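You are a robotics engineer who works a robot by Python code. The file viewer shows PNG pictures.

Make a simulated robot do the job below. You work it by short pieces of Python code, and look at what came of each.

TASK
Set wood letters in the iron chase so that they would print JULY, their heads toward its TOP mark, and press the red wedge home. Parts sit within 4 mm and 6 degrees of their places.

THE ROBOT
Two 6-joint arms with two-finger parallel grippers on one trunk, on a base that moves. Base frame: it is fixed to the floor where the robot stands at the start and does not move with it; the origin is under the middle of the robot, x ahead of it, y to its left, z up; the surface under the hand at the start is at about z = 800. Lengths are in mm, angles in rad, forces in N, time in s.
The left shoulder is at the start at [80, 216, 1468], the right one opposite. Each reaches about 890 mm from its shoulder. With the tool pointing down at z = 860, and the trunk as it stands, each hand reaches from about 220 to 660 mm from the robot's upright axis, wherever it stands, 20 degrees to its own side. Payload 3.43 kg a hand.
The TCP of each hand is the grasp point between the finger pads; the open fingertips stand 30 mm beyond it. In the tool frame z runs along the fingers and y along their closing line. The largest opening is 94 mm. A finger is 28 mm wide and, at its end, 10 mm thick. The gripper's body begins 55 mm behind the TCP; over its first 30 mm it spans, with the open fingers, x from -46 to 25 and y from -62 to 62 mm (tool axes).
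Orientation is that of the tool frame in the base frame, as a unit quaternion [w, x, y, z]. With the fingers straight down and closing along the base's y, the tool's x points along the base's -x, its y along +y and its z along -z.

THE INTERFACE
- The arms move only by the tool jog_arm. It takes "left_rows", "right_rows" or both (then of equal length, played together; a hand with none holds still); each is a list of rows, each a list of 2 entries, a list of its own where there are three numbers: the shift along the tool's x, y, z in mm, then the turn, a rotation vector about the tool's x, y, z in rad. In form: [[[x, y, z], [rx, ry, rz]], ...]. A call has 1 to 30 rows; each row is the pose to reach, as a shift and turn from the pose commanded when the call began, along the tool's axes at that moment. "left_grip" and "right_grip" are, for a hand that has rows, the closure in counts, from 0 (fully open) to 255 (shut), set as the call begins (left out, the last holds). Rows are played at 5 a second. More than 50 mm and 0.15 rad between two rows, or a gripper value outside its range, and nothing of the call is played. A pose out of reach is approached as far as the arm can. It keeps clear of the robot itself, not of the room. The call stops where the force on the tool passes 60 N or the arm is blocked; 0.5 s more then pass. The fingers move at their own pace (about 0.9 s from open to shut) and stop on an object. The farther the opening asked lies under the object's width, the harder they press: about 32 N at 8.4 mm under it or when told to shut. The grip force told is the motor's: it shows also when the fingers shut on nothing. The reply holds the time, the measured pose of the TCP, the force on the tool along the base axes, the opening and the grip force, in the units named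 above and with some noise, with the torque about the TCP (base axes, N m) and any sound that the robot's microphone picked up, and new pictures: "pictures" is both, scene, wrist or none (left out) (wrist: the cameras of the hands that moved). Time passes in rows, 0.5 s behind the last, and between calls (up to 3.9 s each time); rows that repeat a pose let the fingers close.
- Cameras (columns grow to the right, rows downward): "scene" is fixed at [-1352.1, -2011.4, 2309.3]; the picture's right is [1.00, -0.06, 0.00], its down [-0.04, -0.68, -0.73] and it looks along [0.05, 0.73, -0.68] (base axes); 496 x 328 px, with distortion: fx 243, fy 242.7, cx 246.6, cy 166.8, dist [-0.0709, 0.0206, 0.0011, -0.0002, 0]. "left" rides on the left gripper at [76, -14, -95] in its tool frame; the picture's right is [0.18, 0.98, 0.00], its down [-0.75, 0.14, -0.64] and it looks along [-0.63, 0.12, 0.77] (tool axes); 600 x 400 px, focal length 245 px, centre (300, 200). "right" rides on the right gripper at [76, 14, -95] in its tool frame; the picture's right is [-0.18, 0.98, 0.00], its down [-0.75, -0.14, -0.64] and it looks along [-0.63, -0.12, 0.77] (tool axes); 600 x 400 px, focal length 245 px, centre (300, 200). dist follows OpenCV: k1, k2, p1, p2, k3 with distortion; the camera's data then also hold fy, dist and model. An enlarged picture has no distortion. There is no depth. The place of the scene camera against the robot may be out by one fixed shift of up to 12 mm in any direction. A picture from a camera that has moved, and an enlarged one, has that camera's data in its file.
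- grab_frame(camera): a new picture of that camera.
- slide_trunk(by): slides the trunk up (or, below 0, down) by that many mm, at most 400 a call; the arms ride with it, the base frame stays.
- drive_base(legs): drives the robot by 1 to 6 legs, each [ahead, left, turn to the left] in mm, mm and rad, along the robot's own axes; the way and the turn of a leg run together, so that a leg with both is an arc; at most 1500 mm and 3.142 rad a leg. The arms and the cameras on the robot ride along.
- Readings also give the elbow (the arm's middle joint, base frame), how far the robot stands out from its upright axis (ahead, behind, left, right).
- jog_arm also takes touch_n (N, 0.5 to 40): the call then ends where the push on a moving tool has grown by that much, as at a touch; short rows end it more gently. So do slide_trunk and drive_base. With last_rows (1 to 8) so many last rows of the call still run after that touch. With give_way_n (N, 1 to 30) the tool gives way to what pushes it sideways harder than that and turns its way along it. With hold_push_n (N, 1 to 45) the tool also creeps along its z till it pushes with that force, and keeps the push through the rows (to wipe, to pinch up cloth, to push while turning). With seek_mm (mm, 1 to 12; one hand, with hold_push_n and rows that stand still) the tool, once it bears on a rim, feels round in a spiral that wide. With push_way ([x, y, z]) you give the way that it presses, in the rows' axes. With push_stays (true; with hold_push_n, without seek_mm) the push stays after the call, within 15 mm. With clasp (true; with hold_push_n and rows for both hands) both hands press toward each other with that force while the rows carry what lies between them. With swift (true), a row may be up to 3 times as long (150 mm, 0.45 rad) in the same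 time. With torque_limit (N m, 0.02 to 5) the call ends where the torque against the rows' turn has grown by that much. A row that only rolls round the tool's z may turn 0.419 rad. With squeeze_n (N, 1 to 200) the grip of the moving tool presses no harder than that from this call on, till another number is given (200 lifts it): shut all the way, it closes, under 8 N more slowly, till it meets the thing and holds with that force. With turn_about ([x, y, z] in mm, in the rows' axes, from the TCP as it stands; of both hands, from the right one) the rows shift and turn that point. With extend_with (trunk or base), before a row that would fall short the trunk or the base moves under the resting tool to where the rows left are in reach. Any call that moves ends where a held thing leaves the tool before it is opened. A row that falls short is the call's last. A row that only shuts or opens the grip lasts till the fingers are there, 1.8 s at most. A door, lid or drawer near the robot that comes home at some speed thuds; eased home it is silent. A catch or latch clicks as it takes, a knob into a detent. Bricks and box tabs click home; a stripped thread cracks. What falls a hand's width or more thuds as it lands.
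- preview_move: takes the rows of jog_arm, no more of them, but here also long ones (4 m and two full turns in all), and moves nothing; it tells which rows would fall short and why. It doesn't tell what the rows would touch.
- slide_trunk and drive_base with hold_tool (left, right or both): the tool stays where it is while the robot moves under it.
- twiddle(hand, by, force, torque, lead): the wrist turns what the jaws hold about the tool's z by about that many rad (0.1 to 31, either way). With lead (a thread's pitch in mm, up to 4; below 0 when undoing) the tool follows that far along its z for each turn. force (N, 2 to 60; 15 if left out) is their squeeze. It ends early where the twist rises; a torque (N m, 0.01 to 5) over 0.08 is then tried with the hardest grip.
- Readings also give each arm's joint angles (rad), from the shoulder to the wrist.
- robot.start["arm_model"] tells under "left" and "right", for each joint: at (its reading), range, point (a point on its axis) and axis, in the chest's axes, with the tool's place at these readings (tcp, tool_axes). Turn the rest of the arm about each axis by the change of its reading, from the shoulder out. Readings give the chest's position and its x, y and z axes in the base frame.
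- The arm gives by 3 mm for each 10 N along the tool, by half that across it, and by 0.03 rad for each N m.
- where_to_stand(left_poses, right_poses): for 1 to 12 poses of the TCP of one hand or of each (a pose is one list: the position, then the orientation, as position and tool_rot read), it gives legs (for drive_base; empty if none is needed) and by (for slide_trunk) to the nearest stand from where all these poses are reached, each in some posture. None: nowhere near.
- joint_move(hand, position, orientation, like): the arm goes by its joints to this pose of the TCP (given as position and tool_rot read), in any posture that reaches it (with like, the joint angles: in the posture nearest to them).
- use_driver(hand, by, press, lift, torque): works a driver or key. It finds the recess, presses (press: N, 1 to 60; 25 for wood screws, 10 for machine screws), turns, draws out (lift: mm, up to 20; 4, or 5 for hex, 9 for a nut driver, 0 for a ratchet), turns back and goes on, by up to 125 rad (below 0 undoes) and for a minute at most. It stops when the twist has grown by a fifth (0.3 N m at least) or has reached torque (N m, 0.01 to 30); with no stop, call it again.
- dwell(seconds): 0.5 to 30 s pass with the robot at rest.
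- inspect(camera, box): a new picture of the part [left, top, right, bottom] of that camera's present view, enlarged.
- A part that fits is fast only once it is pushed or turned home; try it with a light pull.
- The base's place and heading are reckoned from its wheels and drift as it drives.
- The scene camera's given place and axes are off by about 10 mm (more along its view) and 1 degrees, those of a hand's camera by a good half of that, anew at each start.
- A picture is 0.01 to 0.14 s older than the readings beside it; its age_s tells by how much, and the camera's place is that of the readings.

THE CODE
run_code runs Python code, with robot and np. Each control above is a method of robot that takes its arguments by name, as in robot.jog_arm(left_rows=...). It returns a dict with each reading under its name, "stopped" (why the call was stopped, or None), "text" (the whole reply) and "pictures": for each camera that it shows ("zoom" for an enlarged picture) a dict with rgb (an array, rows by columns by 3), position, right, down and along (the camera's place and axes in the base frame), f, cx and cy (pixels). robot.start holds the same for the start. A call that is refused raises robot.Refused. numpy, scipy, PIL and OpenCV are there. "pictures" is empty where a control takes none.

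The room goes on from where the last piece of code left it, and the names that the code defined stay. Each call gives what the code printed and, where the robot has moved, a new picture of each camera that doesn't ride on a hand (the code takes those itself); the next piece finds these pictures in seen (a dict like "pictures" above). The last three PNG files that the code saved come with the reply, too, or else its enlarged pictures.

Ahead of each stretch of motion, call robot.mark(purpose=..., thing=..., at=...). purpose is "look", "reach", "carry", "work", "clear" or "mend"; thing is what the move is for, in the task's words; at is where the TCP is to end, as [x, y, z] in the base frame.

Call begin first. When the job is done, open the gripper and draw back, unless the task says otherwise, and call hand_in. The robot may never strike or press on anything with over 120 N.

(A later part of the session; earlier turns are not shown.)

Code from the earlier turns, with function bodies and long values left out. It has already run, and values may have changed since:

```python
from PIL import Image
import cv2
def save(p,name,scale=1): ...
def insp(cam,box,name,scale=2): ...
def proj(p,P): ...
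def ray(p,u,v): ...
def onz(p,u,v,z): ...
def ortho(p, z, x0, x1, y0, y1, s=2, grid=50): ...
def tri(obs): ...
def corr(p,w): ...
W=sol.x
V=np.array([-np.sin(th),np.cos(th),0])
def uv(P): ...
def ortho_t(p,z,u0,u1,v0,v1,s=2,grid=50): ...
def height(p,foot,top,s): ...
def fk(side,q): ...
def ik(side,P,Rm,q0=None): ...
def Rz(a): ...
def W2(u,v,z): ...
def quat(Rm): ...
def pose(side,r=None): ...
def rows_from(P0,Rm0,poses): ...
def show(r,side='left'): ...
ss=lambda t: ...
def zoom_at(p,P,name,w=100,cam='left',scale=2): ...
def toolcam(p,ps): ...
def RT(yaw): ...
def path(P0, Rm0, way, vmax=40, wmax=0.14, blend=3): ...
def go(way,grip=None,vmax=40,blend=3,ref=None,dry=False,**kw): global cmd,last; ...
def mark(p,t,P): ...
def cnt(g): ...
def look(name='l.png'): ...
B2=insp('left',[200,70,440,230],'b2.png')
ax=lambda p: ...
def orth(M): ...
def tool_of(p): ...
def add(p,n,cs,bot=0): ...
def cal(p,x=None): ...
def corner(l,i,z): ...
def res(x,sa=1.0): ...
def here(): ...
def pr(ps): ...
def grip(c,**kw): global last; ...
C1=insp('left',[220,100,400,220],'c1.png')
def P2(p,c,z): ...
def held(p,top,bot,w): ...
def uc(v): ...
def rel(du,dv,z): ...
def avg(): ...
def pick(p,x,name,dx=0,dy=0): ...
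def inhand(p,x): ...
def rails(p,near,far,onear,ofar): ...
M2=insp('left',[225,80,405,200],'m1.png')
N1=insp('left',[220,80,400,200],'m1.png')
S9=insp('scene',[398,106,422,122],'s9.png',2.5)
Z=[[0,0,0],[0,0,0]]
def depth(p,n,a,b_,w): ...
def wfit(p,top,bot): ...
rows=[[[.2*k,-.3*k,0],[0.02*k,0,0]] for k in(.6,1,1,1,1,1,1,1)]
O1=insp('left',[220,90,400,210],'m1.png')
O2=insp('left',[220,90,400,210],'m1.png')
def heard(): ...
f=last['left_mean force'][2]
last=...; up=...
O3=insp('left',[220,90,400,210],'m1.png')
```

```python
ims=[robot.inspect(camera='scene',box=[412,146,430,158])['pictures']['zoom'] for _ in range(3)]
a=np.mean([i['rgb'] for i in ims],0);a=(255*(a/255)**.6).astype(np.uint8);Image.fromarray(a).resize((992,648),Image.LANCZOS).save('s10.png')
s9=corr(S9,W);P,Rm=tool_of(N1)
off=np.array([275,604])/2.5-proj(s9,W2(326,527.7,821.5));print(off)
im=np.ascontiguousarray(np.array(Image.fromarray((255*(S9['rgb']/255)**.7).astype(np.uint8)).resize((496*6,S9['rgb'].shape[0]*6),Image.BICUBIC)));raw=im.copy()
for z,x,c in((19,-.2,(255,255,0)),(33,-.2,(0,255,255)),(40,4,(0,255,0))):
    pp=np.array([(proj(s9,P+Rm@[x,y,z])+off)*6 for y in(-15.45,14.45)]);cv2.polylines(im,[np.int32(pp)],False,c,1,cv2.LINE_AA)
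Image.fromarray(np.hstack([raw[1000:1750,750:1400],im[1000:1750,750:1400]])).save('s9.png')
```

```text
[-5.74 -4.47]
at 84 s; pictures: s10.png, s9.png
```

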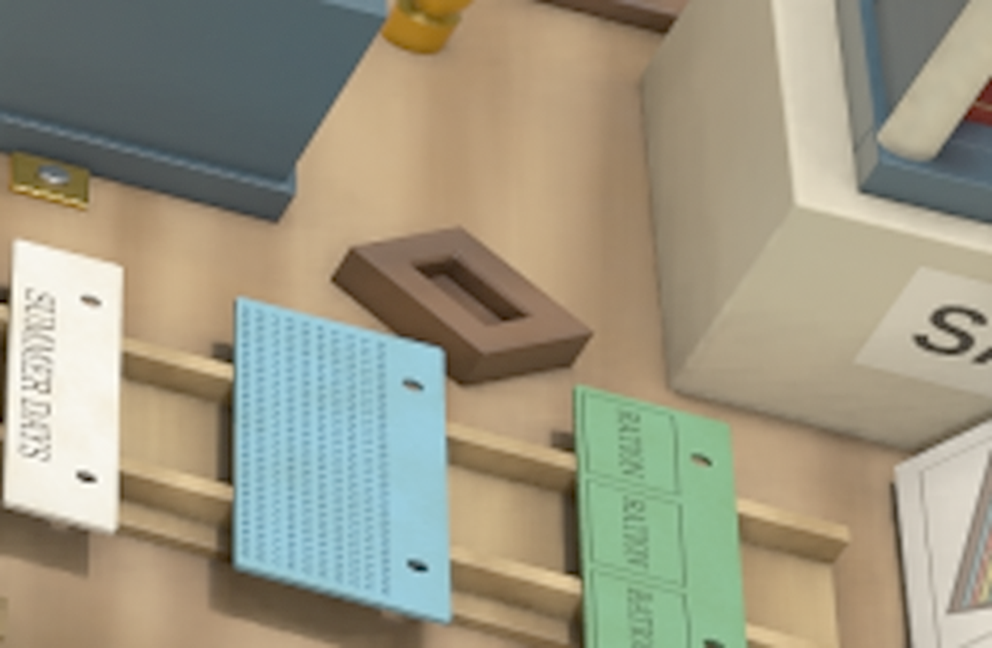

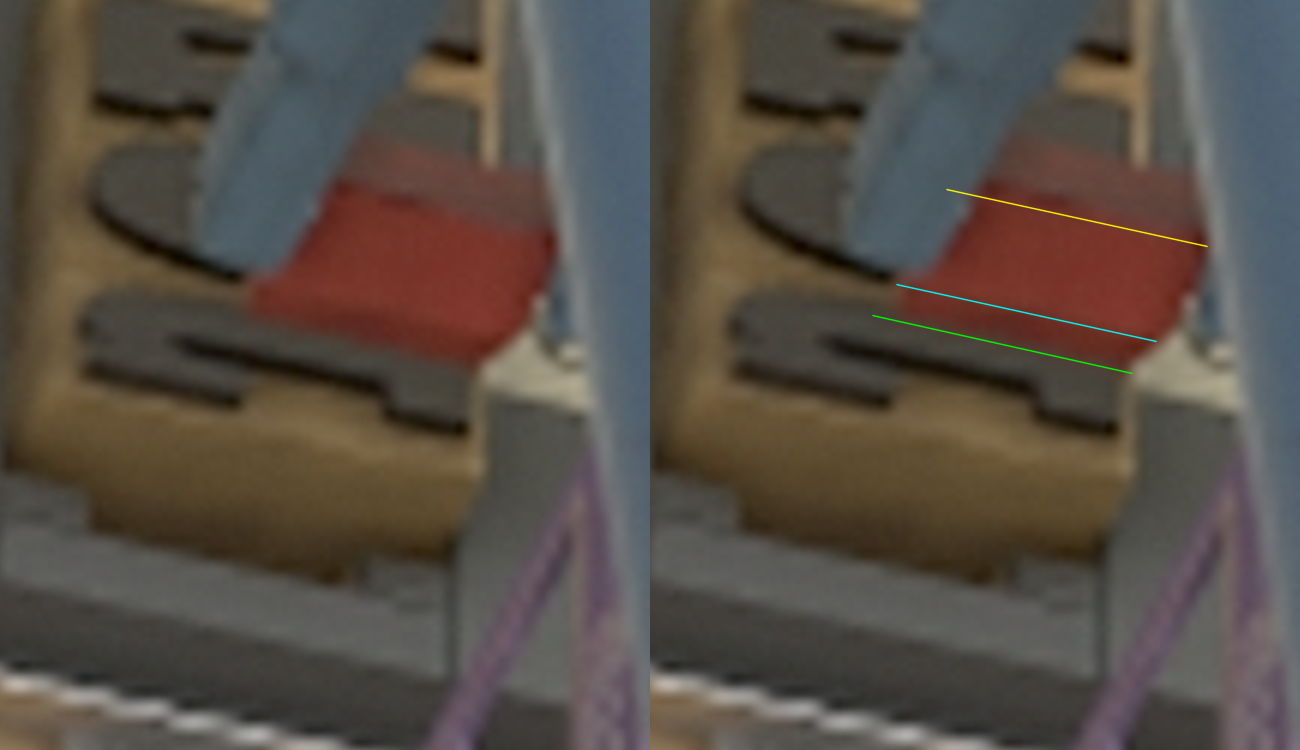

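```python
for p,a,b_,g in((C1,(170,231),(978,376),62.6),(M2,(283,390),(812,485),40.6),(B2,(266,329),(801,426),54.8)):
    q=toolcam(cal(p),tool_of(p));print(g,np.linalg.norm(onz(q,a[0]/2,a[1]/2,30)-onz(q,b_[0]/2,b_[1]/2,30)))
h=avg();b=uv(h[0])
mark('mend','red wedge',rel(0,0,b[2]+20))
ps=[h,h,(rel(0,-.2,b[2]+2.5),orth(h[1]+RT(-90.5))),(rel(0,-.4,b[2]+5.2),RT(-90.5))]
last=robot.jog_arm(left_rows=rows_from(*h,ps),left_grip=cnt(35));show(last);print(heard())
grip(255);print(heard())
Q0=insp('left',[220,90,400,210],'m0.png')
if 27<last['left_finger_gap']<31:
    last=robot.jog_arm(left_rows=[[[0,0,-z],[0,0,0]] for z in(2,7,12,16)]);show(last);print(heard())
    Q1=insp('left',[220,80,400,200],'m1.png');pr(tool_of(Q1))
```

```text
62.6 66.04208256657336
40.6 43.24894013508144
54.8 58.33251382719877
t 85.6 stop None | uvz [364.75 518.88 854.5 ] yaw,tilts [-90.44   0.35   0.08] F [-1.15 -0.19  0.2 ] T [ 0.01  0.03 -0.02] gap 34.8 0.1 chest [98.5, 12.4, 1467.9] 
[]
t 86.4 stop None | uvz [364.85 518.71 854.1 ] yaw,tilts [-90.85   0.41  -0.02] F [ 0.2   0.46 -0.8 ] T [ 0.01  0.02 -0.01] gap 28.8 32.2 chest [98.6, 12.5, 1467.9] 
[]
t 87.5 stop None | uvz [363.28 518.86 871.8 ] yaw,tilts [-90.85   0.51   0.04] F [0.2  0.46 0.4 ] T [-0.01 -0.03 -0.01] gap 28.7 32.0 chest [98.6, 12.5, 1467.9] 
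[]
tool [364.   518.22 871.21] [-90.81   0.6    0.2 ]
at 88 s; pictures: scene, m0.png, m1.png
```

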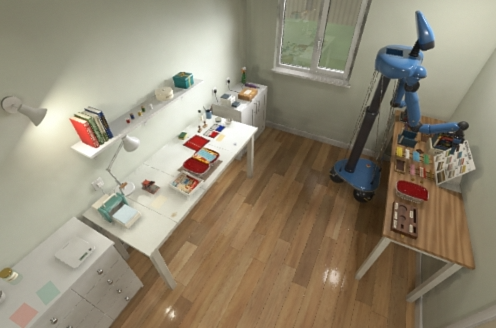

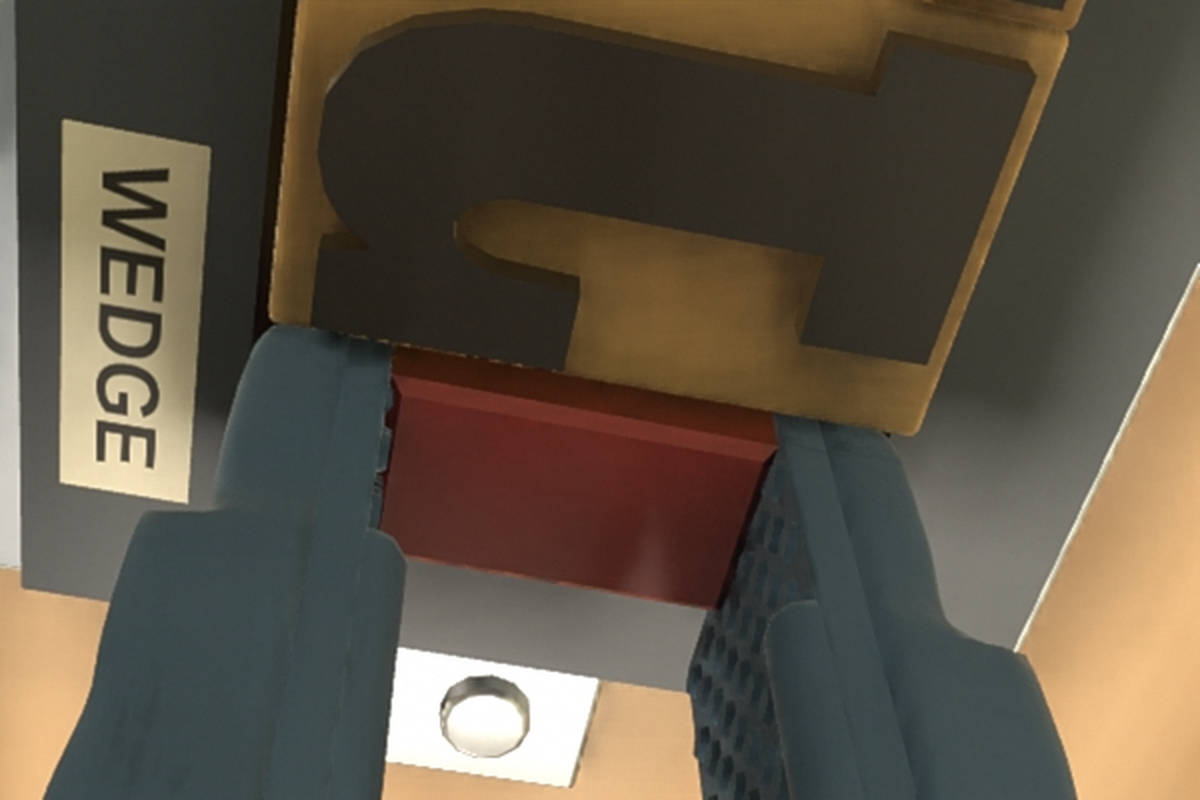

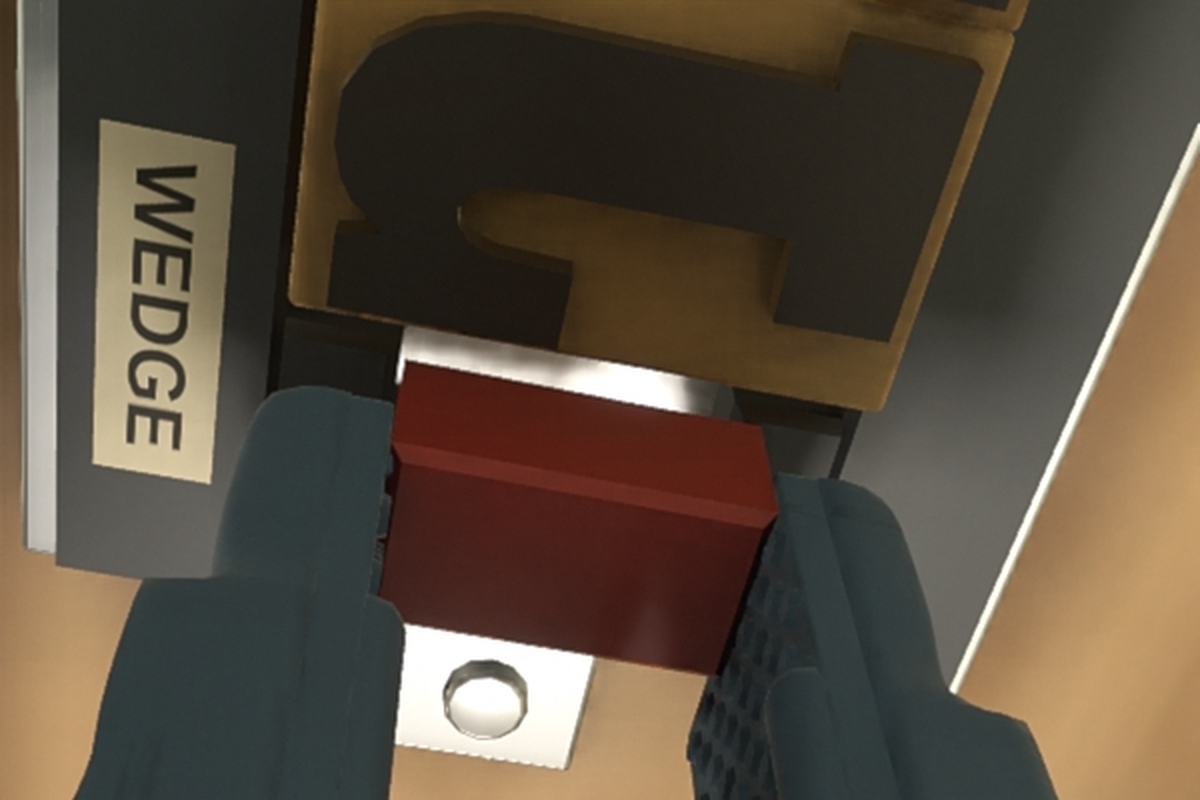

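```python
w=wfit(Q1,[(392,441),(778,512),(716,676),None],[(405,361),(760,427)]);depth(Q1,'J',(287,303),(879,412),50.2)
mark('work','red wedge',pose('left')[0]-[0,0,18])
last=robot.jog_arm(left_rows=[Z]*9,hold_push_n=24);show(last);print(last.get('left_mean force'),heard())
Q2=insp('left',[220,90,400,210],'m1.png');pr(tool_of(Q2))
```

```text
wedge [ 6.7  -0.38 22.31] [-0.27  0.26  0.51] rms 0.7376533526222585
J [ 16.63 -25.26  38.7 ] [16.76 24.95 38.7 ]
t 89.5 stop None | uvz [363.75 517.4  857.  ] yaw,tilts [-90.85  -0.15   0.71] F [-1.44 -2.53 23.4 ] T [0.25 0.07 0.02] gap 28.7 32.3 chest [93.6, 10.8, 1468.1] 
[-1.64, -1.27, 14.88] []
tool [363.16 518.97 857.43] [-90.81  -0.03   0.74]
at 90 s; pictures: scene, m1.png
```

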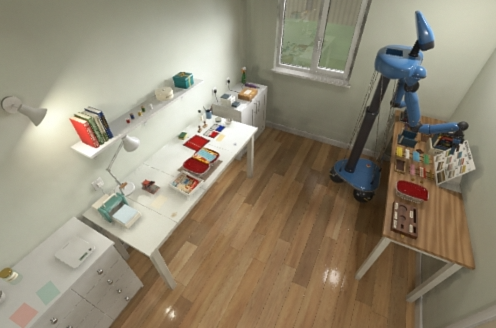

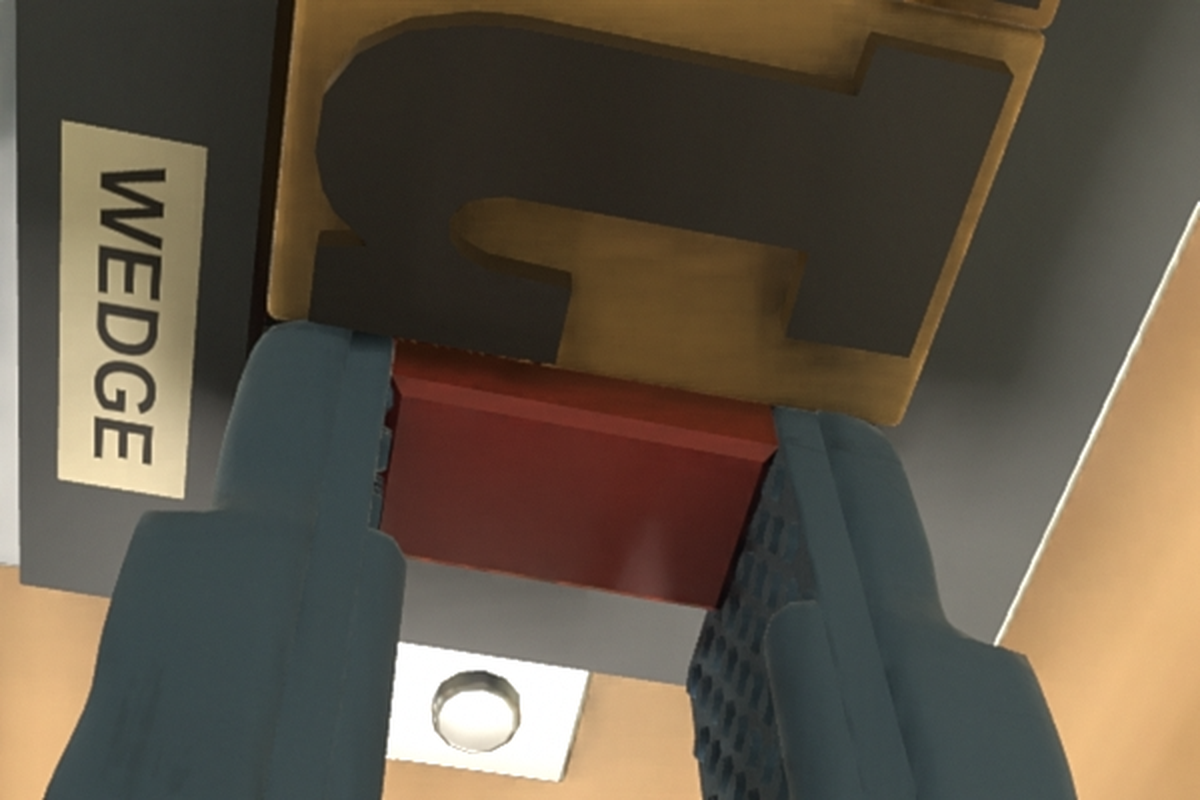

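```python
last=robot.jog_arm(left_rows=[Z]*5,hold_push_n=29);show(last);print(last.get('left_mean force'),heard())
Q3=insp('left',[220,90,400,210],'m1.png');pr(tool_of(Q3))
```

```text
t 90.7 stop None | uvz [363.8  517.31 856.9 ] yaw,tilts [-90.75  -0.17   0.96] F [-1.49 -4.28 28.  ] T [0.29 0.07 0.02] gap 28.7 32.5 chest [93.1, 10.5, 1468.1] 
[-2.97, -2.14, 27.47] []
tool [363.2  518.98 857.26] [-90.8   -0.04   0.88]
at 91 s; pictures: scene, m1.png
```

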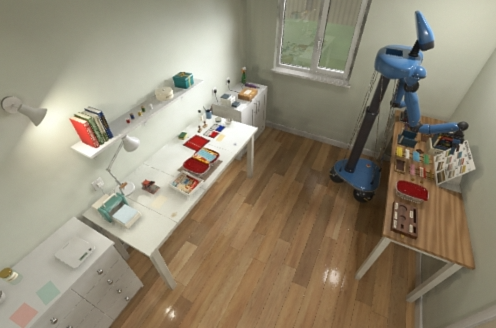

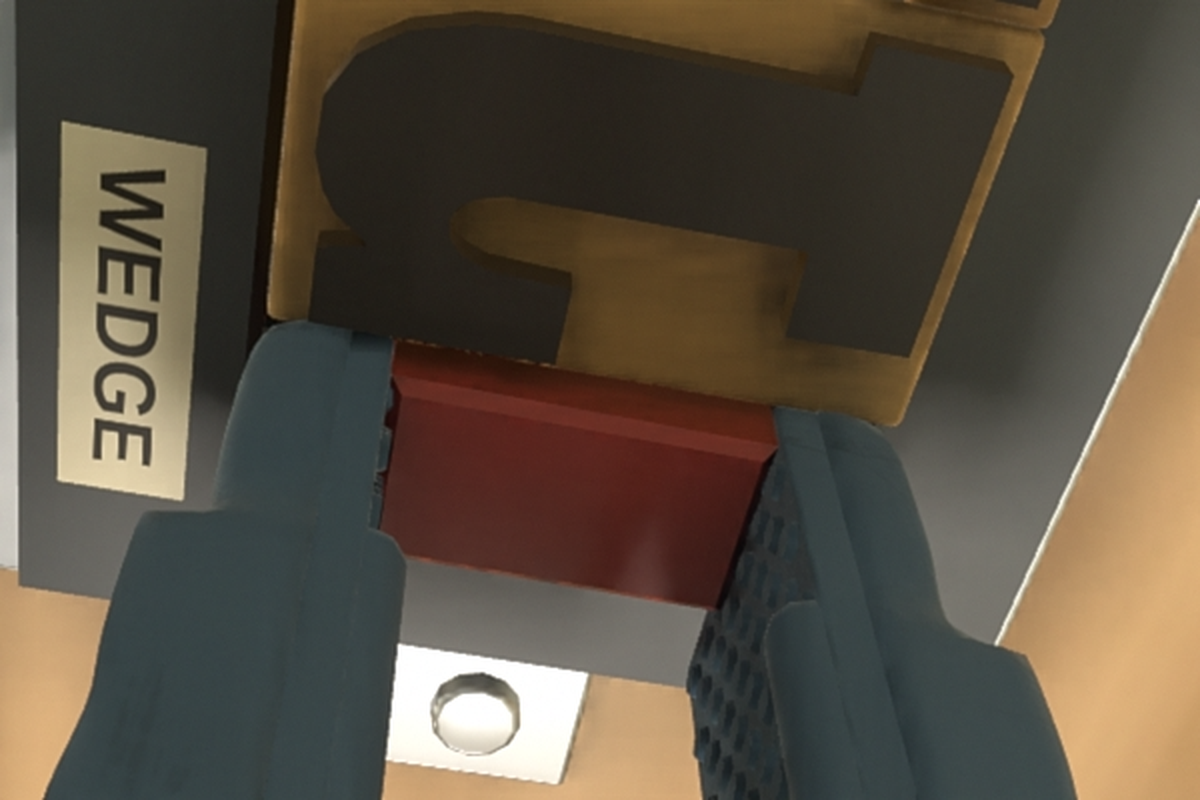

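```python
depth(Q3,'J',(265,318),(902,428),50.2)
mark('mend','red wedge',pose('left')[0]-4*V)
last=robot.jog_arm(left_rows=[[[0,0,-11.5*k],[0,0,0]] for k in(.35,.75,1)]);show(last);print(heard())
Q4=insp('left',[220,90,400,210],'m0.png');pr(tool_of(Q4))
```

```text
J [ 15.7  -25.3   25.75] [16.1  24.9  25.75]
t 91.5 stop None | uvz [363.09 518.98 857.8 ] yaw,tilts [-90.85   0.    -0.  ] F [-0.48 -0.16  2.7 ] T [ 0.08 -0.02  0.02] gap 28.7 31.8 chest [97.3, 11.9, 1467.8] 
[]
tool [364.28 518.57 857.36] [-90.9    0.07   0.17]
at 92 s; pictures: scene, m0.png
```

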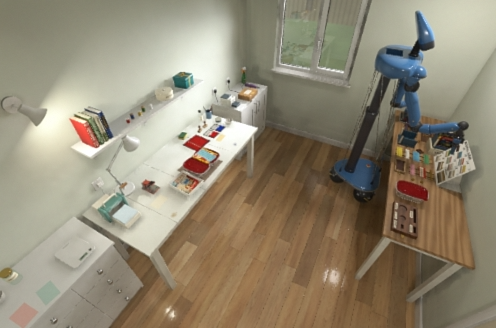

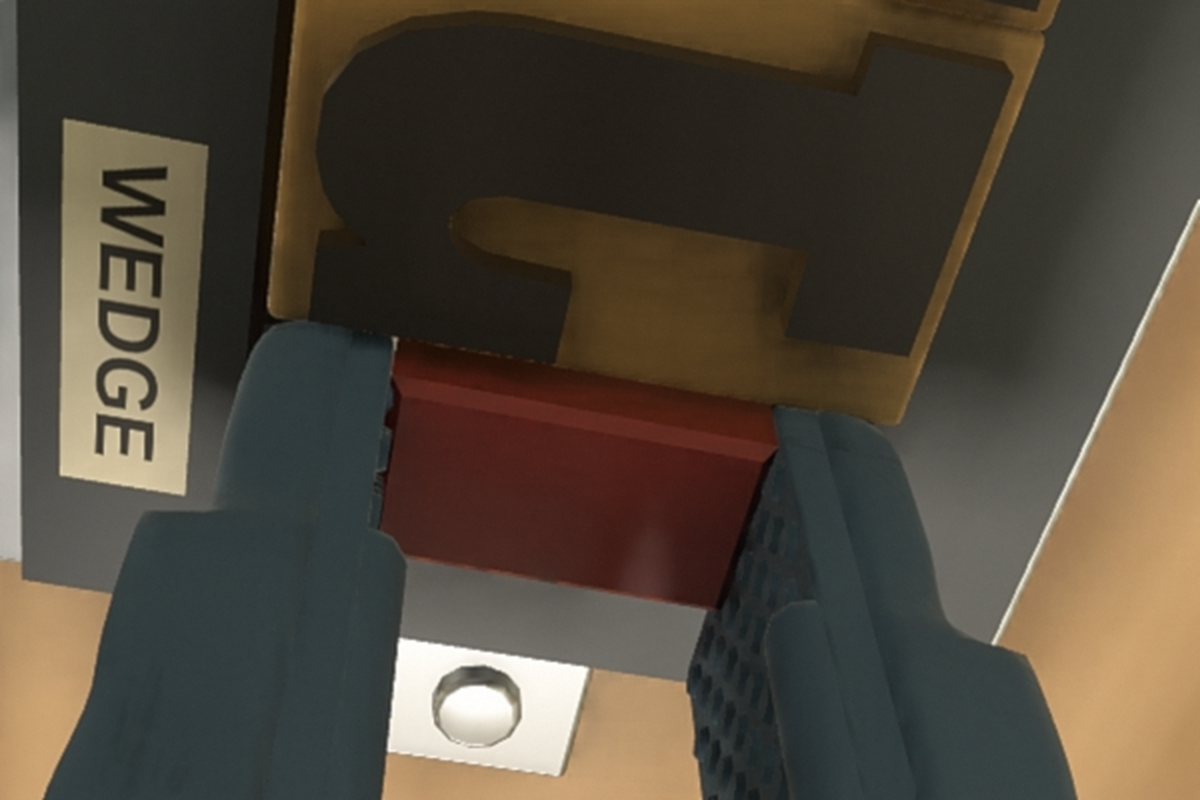

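```python
last=robot.jog_arm(left_rows=[[[0,0,-1.5],[0,0,0]],[[0,0,-1.5],[0,0,0]],[[-3,0,-1],[0,0,0]],[[-4.2,0,1],[0,0,0]],[[-4.2,0,2.7],[0,0,0]]],left_grip=cnt(35));show(last);print(heard())
Q5=insp('left',[220,80,400,200],'m0.png');pr(tool_of(Q5))
```

```text
t 92.8 stop None | uvz [362.92 514.4  855.  ] yaw,tilts [-90.85   0.1    0.06] F [0.57 0.21 0.8 ] T [-0.02  0.03 -0.01] gap 34.8 0.1 chest [97.1, 12.0, 1468.2] 
[]
tool [363.21 513.14 855.65] [-90.88   0.06   0.11]
at 93 s; pictures: scene, m0.png
```

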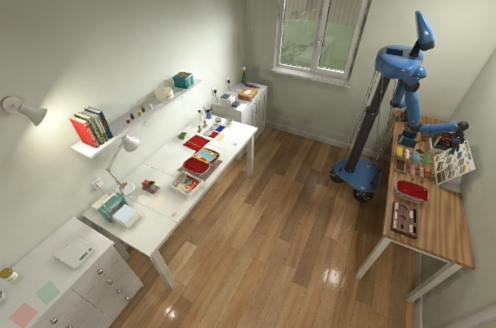

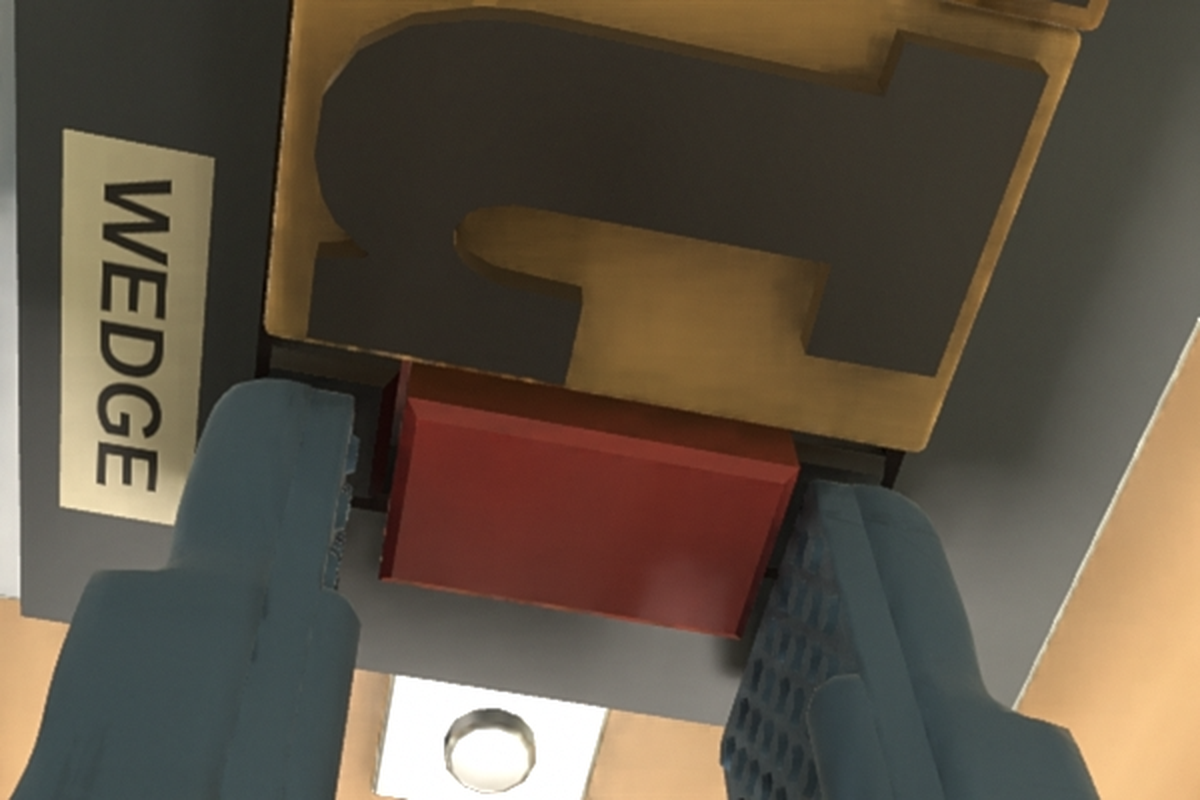

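```python
depth(Q5,'J',(263,334),(927,454),50.2);depth(Q5,'wedge',(407,395),(799,463),29.9)
grip(255);print(heard())
mark('work','red wedge',pose('left')[0]-[0,0,3])
last=robot.jog_arm(left_rows=[Z]*6,hold_push_n=25);show(last);print(last.get('left_mean force'),heard())
Q6=insp('left',[220,80,400,200],'m1.png');pr(tool_of(Q6))
```

```text
J [ 20.96 -25.57  23.05] [21.13 24.64 23.05]
wedge [ 18.56 -14.71  22.45] [18.81 15.19 22.45]
t 93.6 stop None | uvz [363.18 514.55 854.8 ] yaw,tilts [-90.85   0.1    0.06] F [ 0.41 -0.11  0.6 ] T [ 0.02  0.01 -0.01] gap 28.6 31.9 chest [97.2, 12.1, 1468.2] 
[]
t 95.1 stop None | uvz [362.76 514.89 849.7 ] yaw,tilts [-90.75  -0.25   0.65] F [-1.73 -2.23 20.3 ] T [0.1  0.05 0.  ] gap 29.0 31.7 chest [94.5, 9.7, 1468.0] 
[-1.47, -0.75, 16.35] ['heard: snap']
tool [364.15 516.3  850.  ] [-90.84  -0.12   0.7 ]
at 95 s; pictures: scene, m1.png
```

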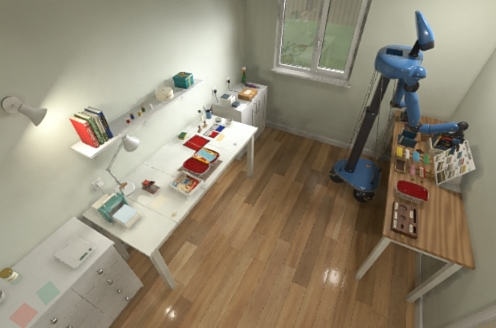

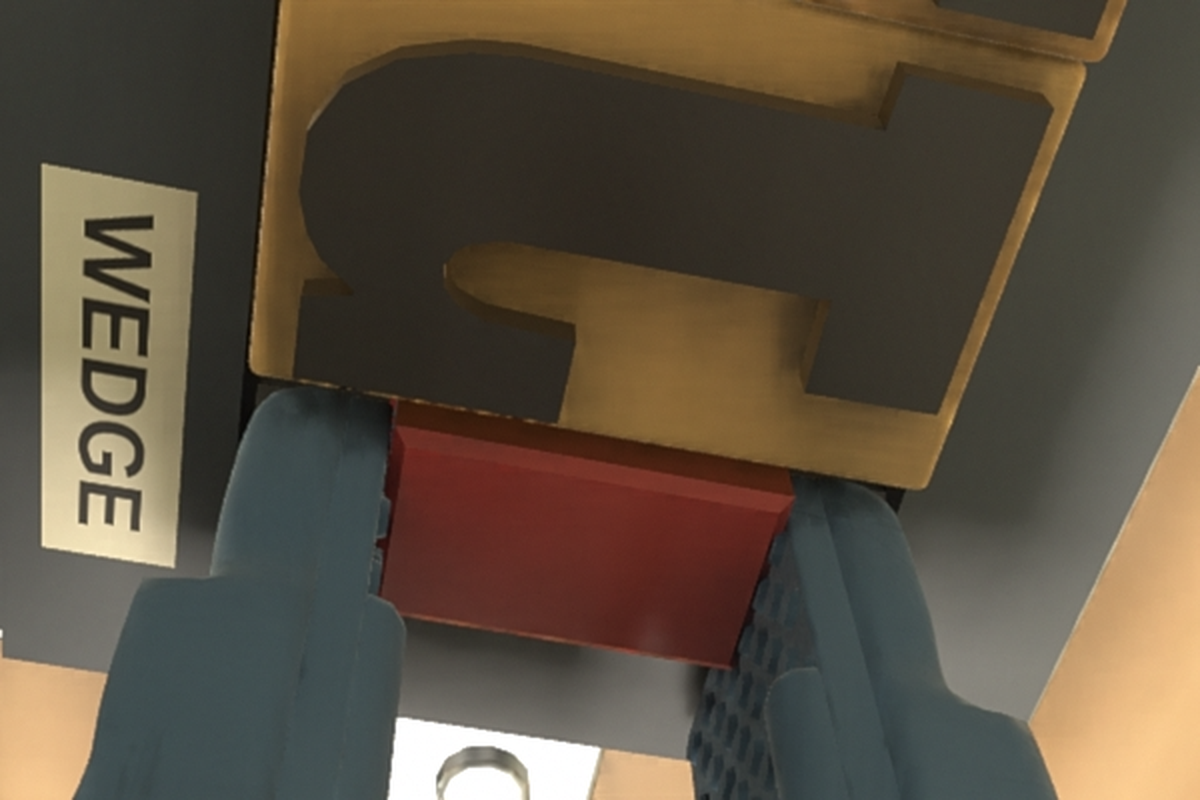

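```python
depth(Q6,'J',(247,373),(927,492),50.2);depth(Q6,'wedge',(394,422),(795,497),29.9);depth(Q6,'label',(42,163),(42,546),31.65)
last=robot.jog_arm(left_rows=[[[0,0,-7.3*k],[0,0,0]] for k in(.3,.6,.85,1,1,1,1)]);show(last);print(last.get('left_mean force'),heard())
Q7=insp('left',[220,80,400,200],'m1.png');pr(tool_of(Q7))
```

```text
J [ 19.86 -26.05  18.75] [20.18 24.16 18.75]
wedge [ 18.42 -15.36  18.2 ] [18.16 14.54 18.2 ]
label [ 28.25 -42.4   28.1 ] [ -3.4  -42.28  28.1 ]
t 96.5 stop None | uvz [362.89 514.85 849.7 ] yaw,tilts [-90.85   0.06   0.57] F [-2.81  0.71  4.9 ] T [ 0.23 -0.01 -0.03] gap 28.7 32.0 chest [95.7, 12.0, 1467.7] 
[-1.52, 1.41, 4.74] []
tool [363.85 514.43 849.92] [-90.92   0.06   0.66]
at 97 s; pictures: scene, m1.png
```

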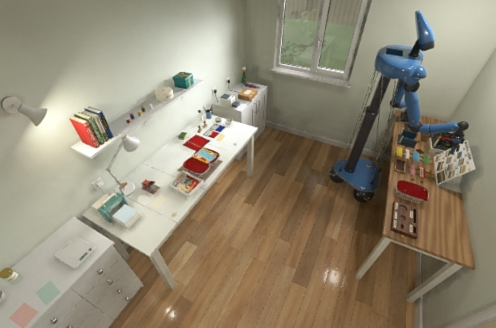

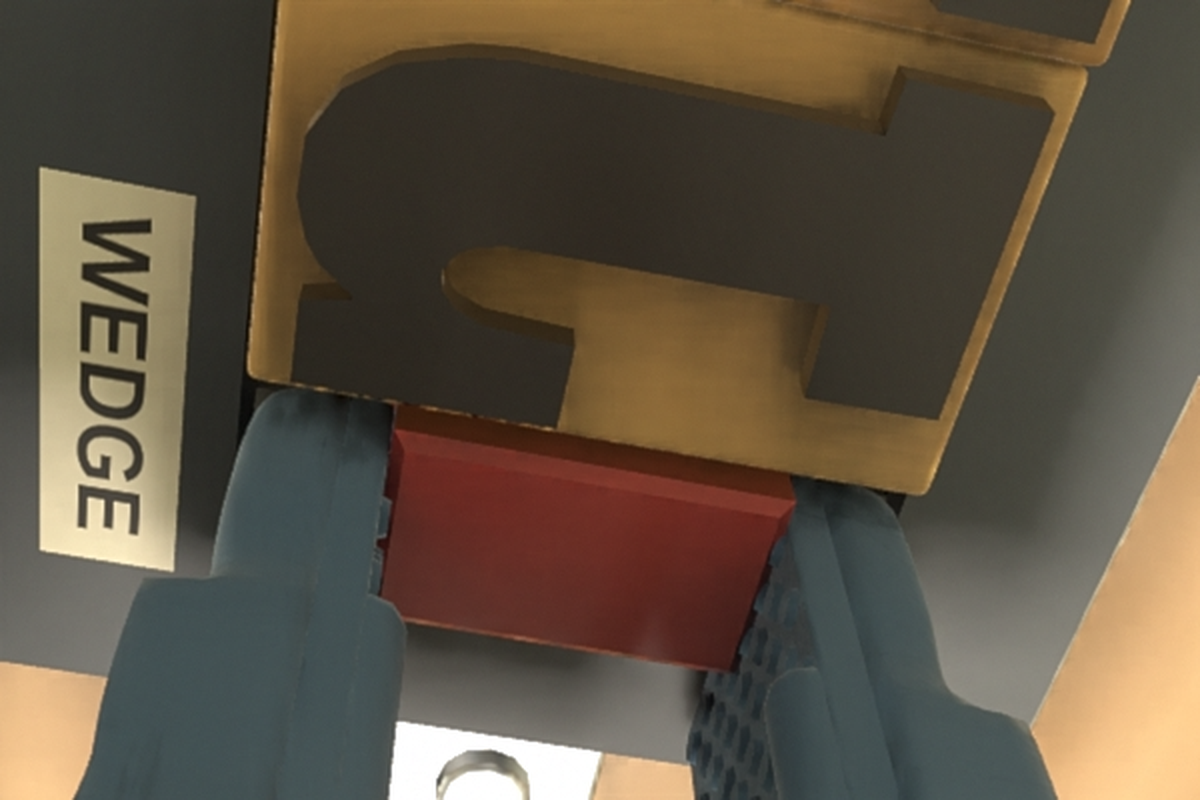

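```python
last=robot.jog_arm(left_rows=[[[0,0,-3.2*k],[0,0,0]] for k in(.35,.7,1,1,1,1)]);show(last);print(last.get('left_mean force'),heard())
Q8=insp('left',[220,80,400,200],'m1.png');pr(tool_of(Q8))
```

```text
t 98.1 stop None | uvz [363.32 515.32 851.6 ] yaw,tilts [-90.85  -0.02   0.26] F [-0.21  2.41 -0.1 ] T [ 0.07 -0.02  0.03] gap 28.7 32.0 chest [97.4, 13.1, 1467.9] 
[1.9, 3.86, 0.11] ['heard: pop']
tool [364.15 514.03 851.13] [-90.78   0.09   0.34]
at 98 s; pictures: scene, m1.png
```

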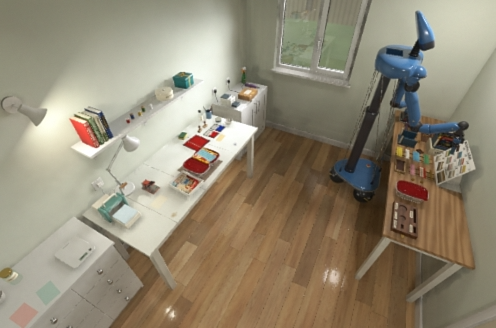

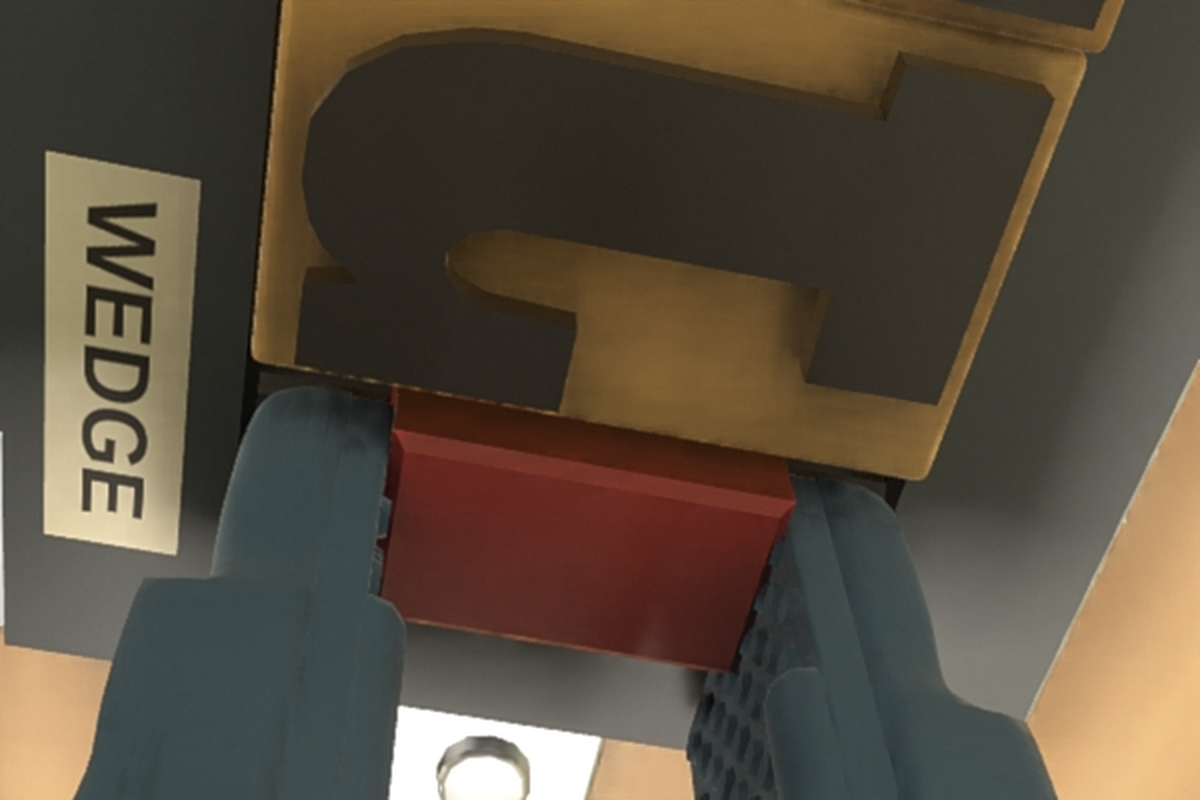

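```python
mark('mend','red wedge',pose('left')[0])
rows=[[[x,0,-z],[0,0,0]] for x,z in((.5,2),(1,7),(1.2,13),(1.2,17),(1.2,17),(1.2,13),(1.2,8),(1.2,4),(1.2,1.5),(1.2,0))]
last=robot.jog_arm(left_rows=rows,touch_n=8);show(last);print(heard())
T0=insp('left',[220,80,400,200],'m1.png');pr(tool_of(T0))
```

```text
t 100.5 stop None | uvz [364.58 515.11 851.7 ] yaw,tilts [-90.7    0.04   0.16] F [-1.38  0.83  1.9 ] T [ 0.03 -0.01 -0.01] gap 28.7 32.2 chest [98.0, 12.0, 1466.4] 
[]
tool [364.64 515.56 850.93] [-90.87   0.05   0.12]
at 101 s; pictures: scene, m1.png
```

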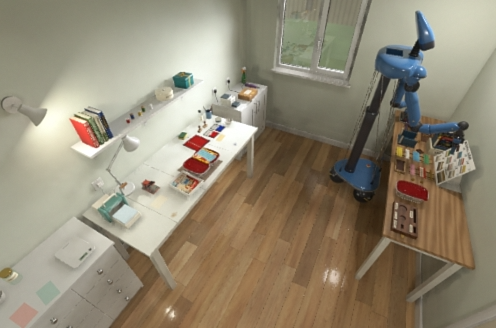

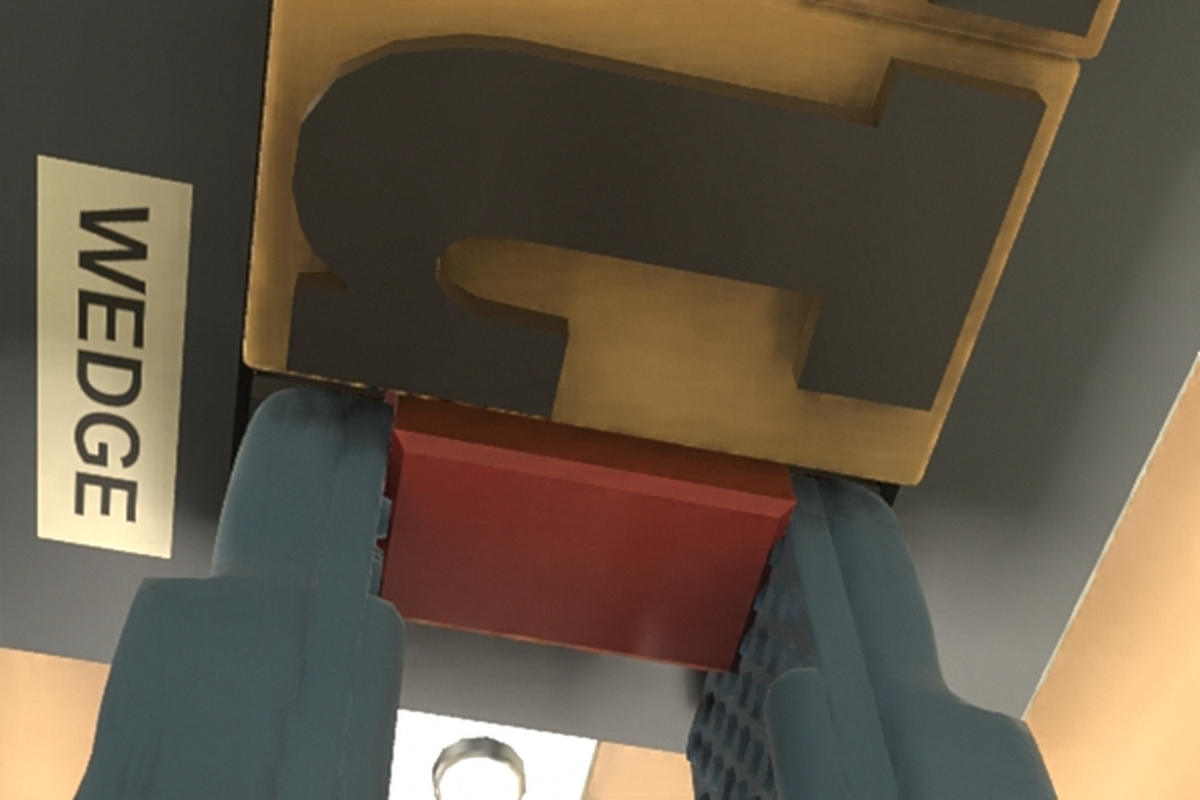

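```python
mark('work','red wedge',pose('left')[0]+[0,0,8])
last=robot.jog_arm(left_rows=[Z,Z,[[0,-.3,-3],[0,0,0]],[[0,-.8,-11],[0,0,0]],[[-.3,-1,-16],[0,0,0]]],left_grip=cnt(37));show(last);print(heard())
T1=insp('left',[220,80,400,200],'m0.png');pr(tool_of(T1))
grip(255)
if last['left_finger_gap']<3:
    last=robot.jog_arm(left_rows=[Z]*9,hold_push_n=42);show(last);print(last.get('left_mean force'),heard())
T2=insp('left',[220,80,400,200],'m1.png');pr(tool_of(T2))
```

```text
t 102.1 stop None | uvz [362.37 516.39 866.3 ] yaw,tilts [-90.7   -0.02   0.26] F [-1.11 -0.28  0.3 ] T [-0.02 -0.01  0.01] gap 36.9 0.1 chest [98.1, 11.8, 1466.4] 
[]
tool [362.3  515.03 866.18] [-90.81   0.13   0.3 ]
t 103.0 stop None | uvz [362.63 516.54 866.4 ] yaw,tilts [-90.7   -0.02   0.26] F [-0.45 -0.02 -0.1 ] T [ 0.02  0.   -0.01] gap 0.1 25.1 chest [98.3, 12.0, 1466.4] 
t 105.2 stop None | uvz [362.74 516.14 860.2 ] yaw,tilts [-90.6   -0.25   0.65] F [-5.23 -3.75 41.5 ] T [0.04 0.18 0.12] gap 0.1 24.8 chest [90.7, 10.0, 1466.9] 
[-4.67, -1.04, 29.34] ['heard: snap']
tool [363.3  515.63 860.6 ] [-90.66  -0.14   0.79]
at 105 s; pictures: scene, m0.png, m1.png
```

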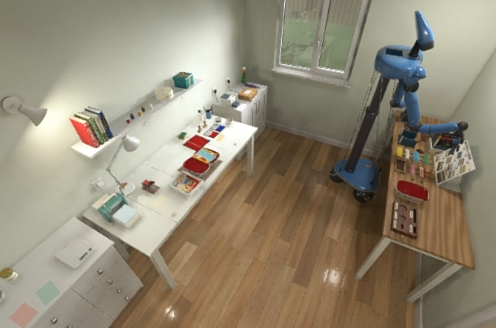

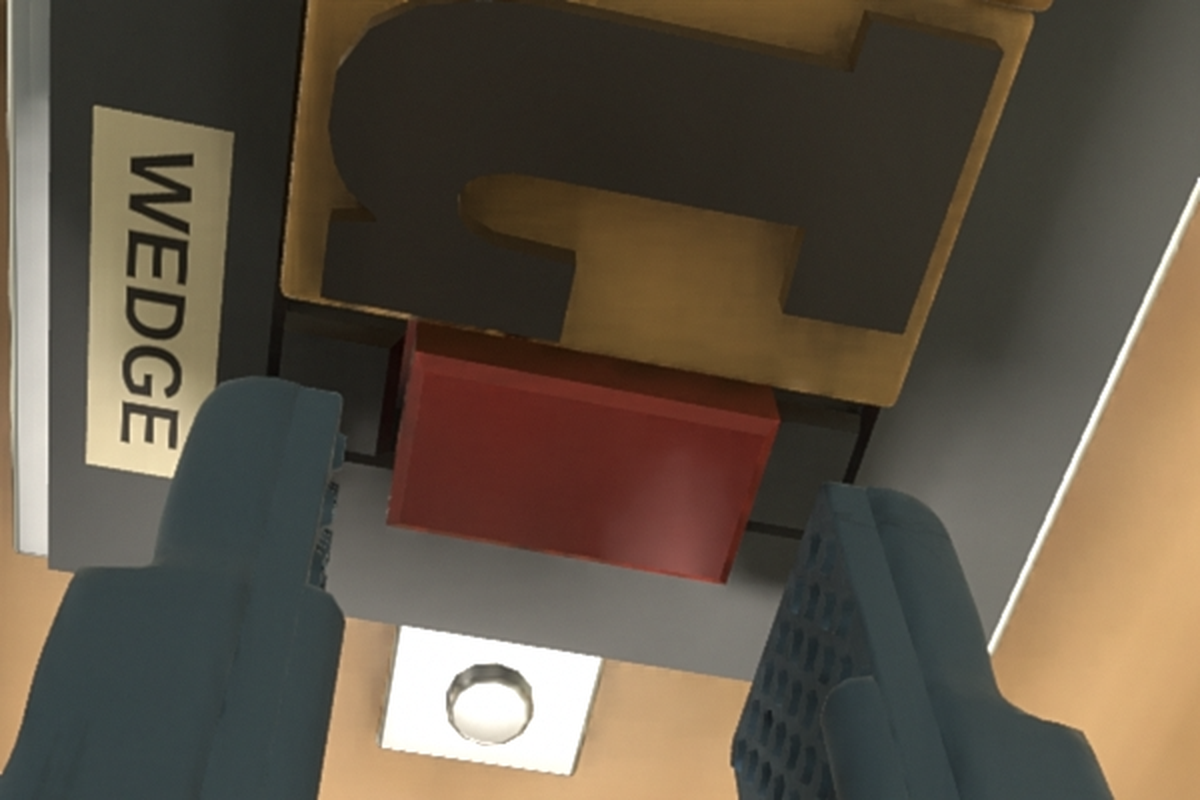

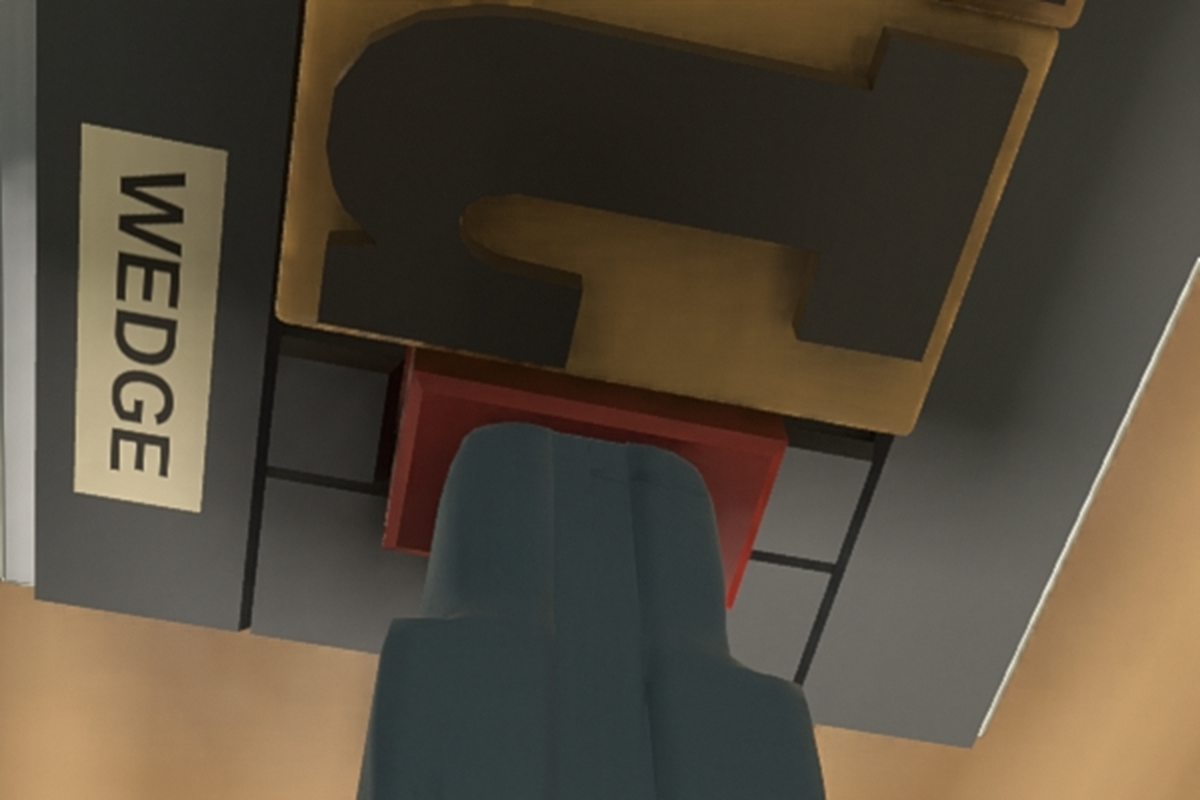

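```python
depth(T1,'J',(279,296),(899,409),50.2);depth(T1,'wedge',(413,349),(780,420),29.9)
depth(T2,'J',(275,320),(912,438),50.2);depth(T2,'wedge',(412,369),(788,441),29.9)
h=avg();b=uv(h[0]);ref=(h[0]-[0,0,17],RT(-90.7))
mark('clear','red wedge',W2(365,630,965))
ps=path(*ref,[(rel(0,0,b[2]+12),RT(-90.7),10)],blend=1)
last=robot.jog_arm(left_rows=rows_from(*ref,ps));show(last);print(heard())
T3=insp('left',[220,80,400,200],'m0.png')
go([(rel(0,10,905),RT(-90.7),25),(W2(365,630,965),RT(-90.7))],grip=0,ref=avg());print(heard())
Fi=look();Fz=zoom_at(cal(Fi),W2(364,605,830),'m1.png',260)
Image.fromarray(ortho_t(cal(Fz),832,300,430,480,730,5)).save('o.png')
save(T3,'m0.png',2)
```

```text
J [ 19.53 -25.52  33.2 ] [19.77 24.69 33.2 ]
wedge [ 17.84 -14.72  31.9 ] [17.57 15.18 31.9 ]
J [ 19.7  -25.26  28.45] [19.7  24.95 28.45]
wedge [ 18.04 -14.59  27.95] [17.79 15.3  27.95]
t 106.5 stop None | uvz [365.   513.97 871.7 ] yaw,tilts [-90.6    0.26   0.02] F [0.6  1.37 0.3 ] T [ 0.02  0.01 -0.02] gap 0.1 25.0 chest [97.7, 12.6, 1468.3] 
[]
t 108.3 stop None | uvz [363.31 632.05 965.4 ] yaw,tilts [-90.76   0.1    0.06] F [-0.99  0.13  0.8 ] T [-0.01 -0.   -0.03] gap 93.8 0.1 chest [97.6, 12.4, 1468.4] 
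[]
at 108 s; pictures: scene, m1.png, o.png, m0.png
```

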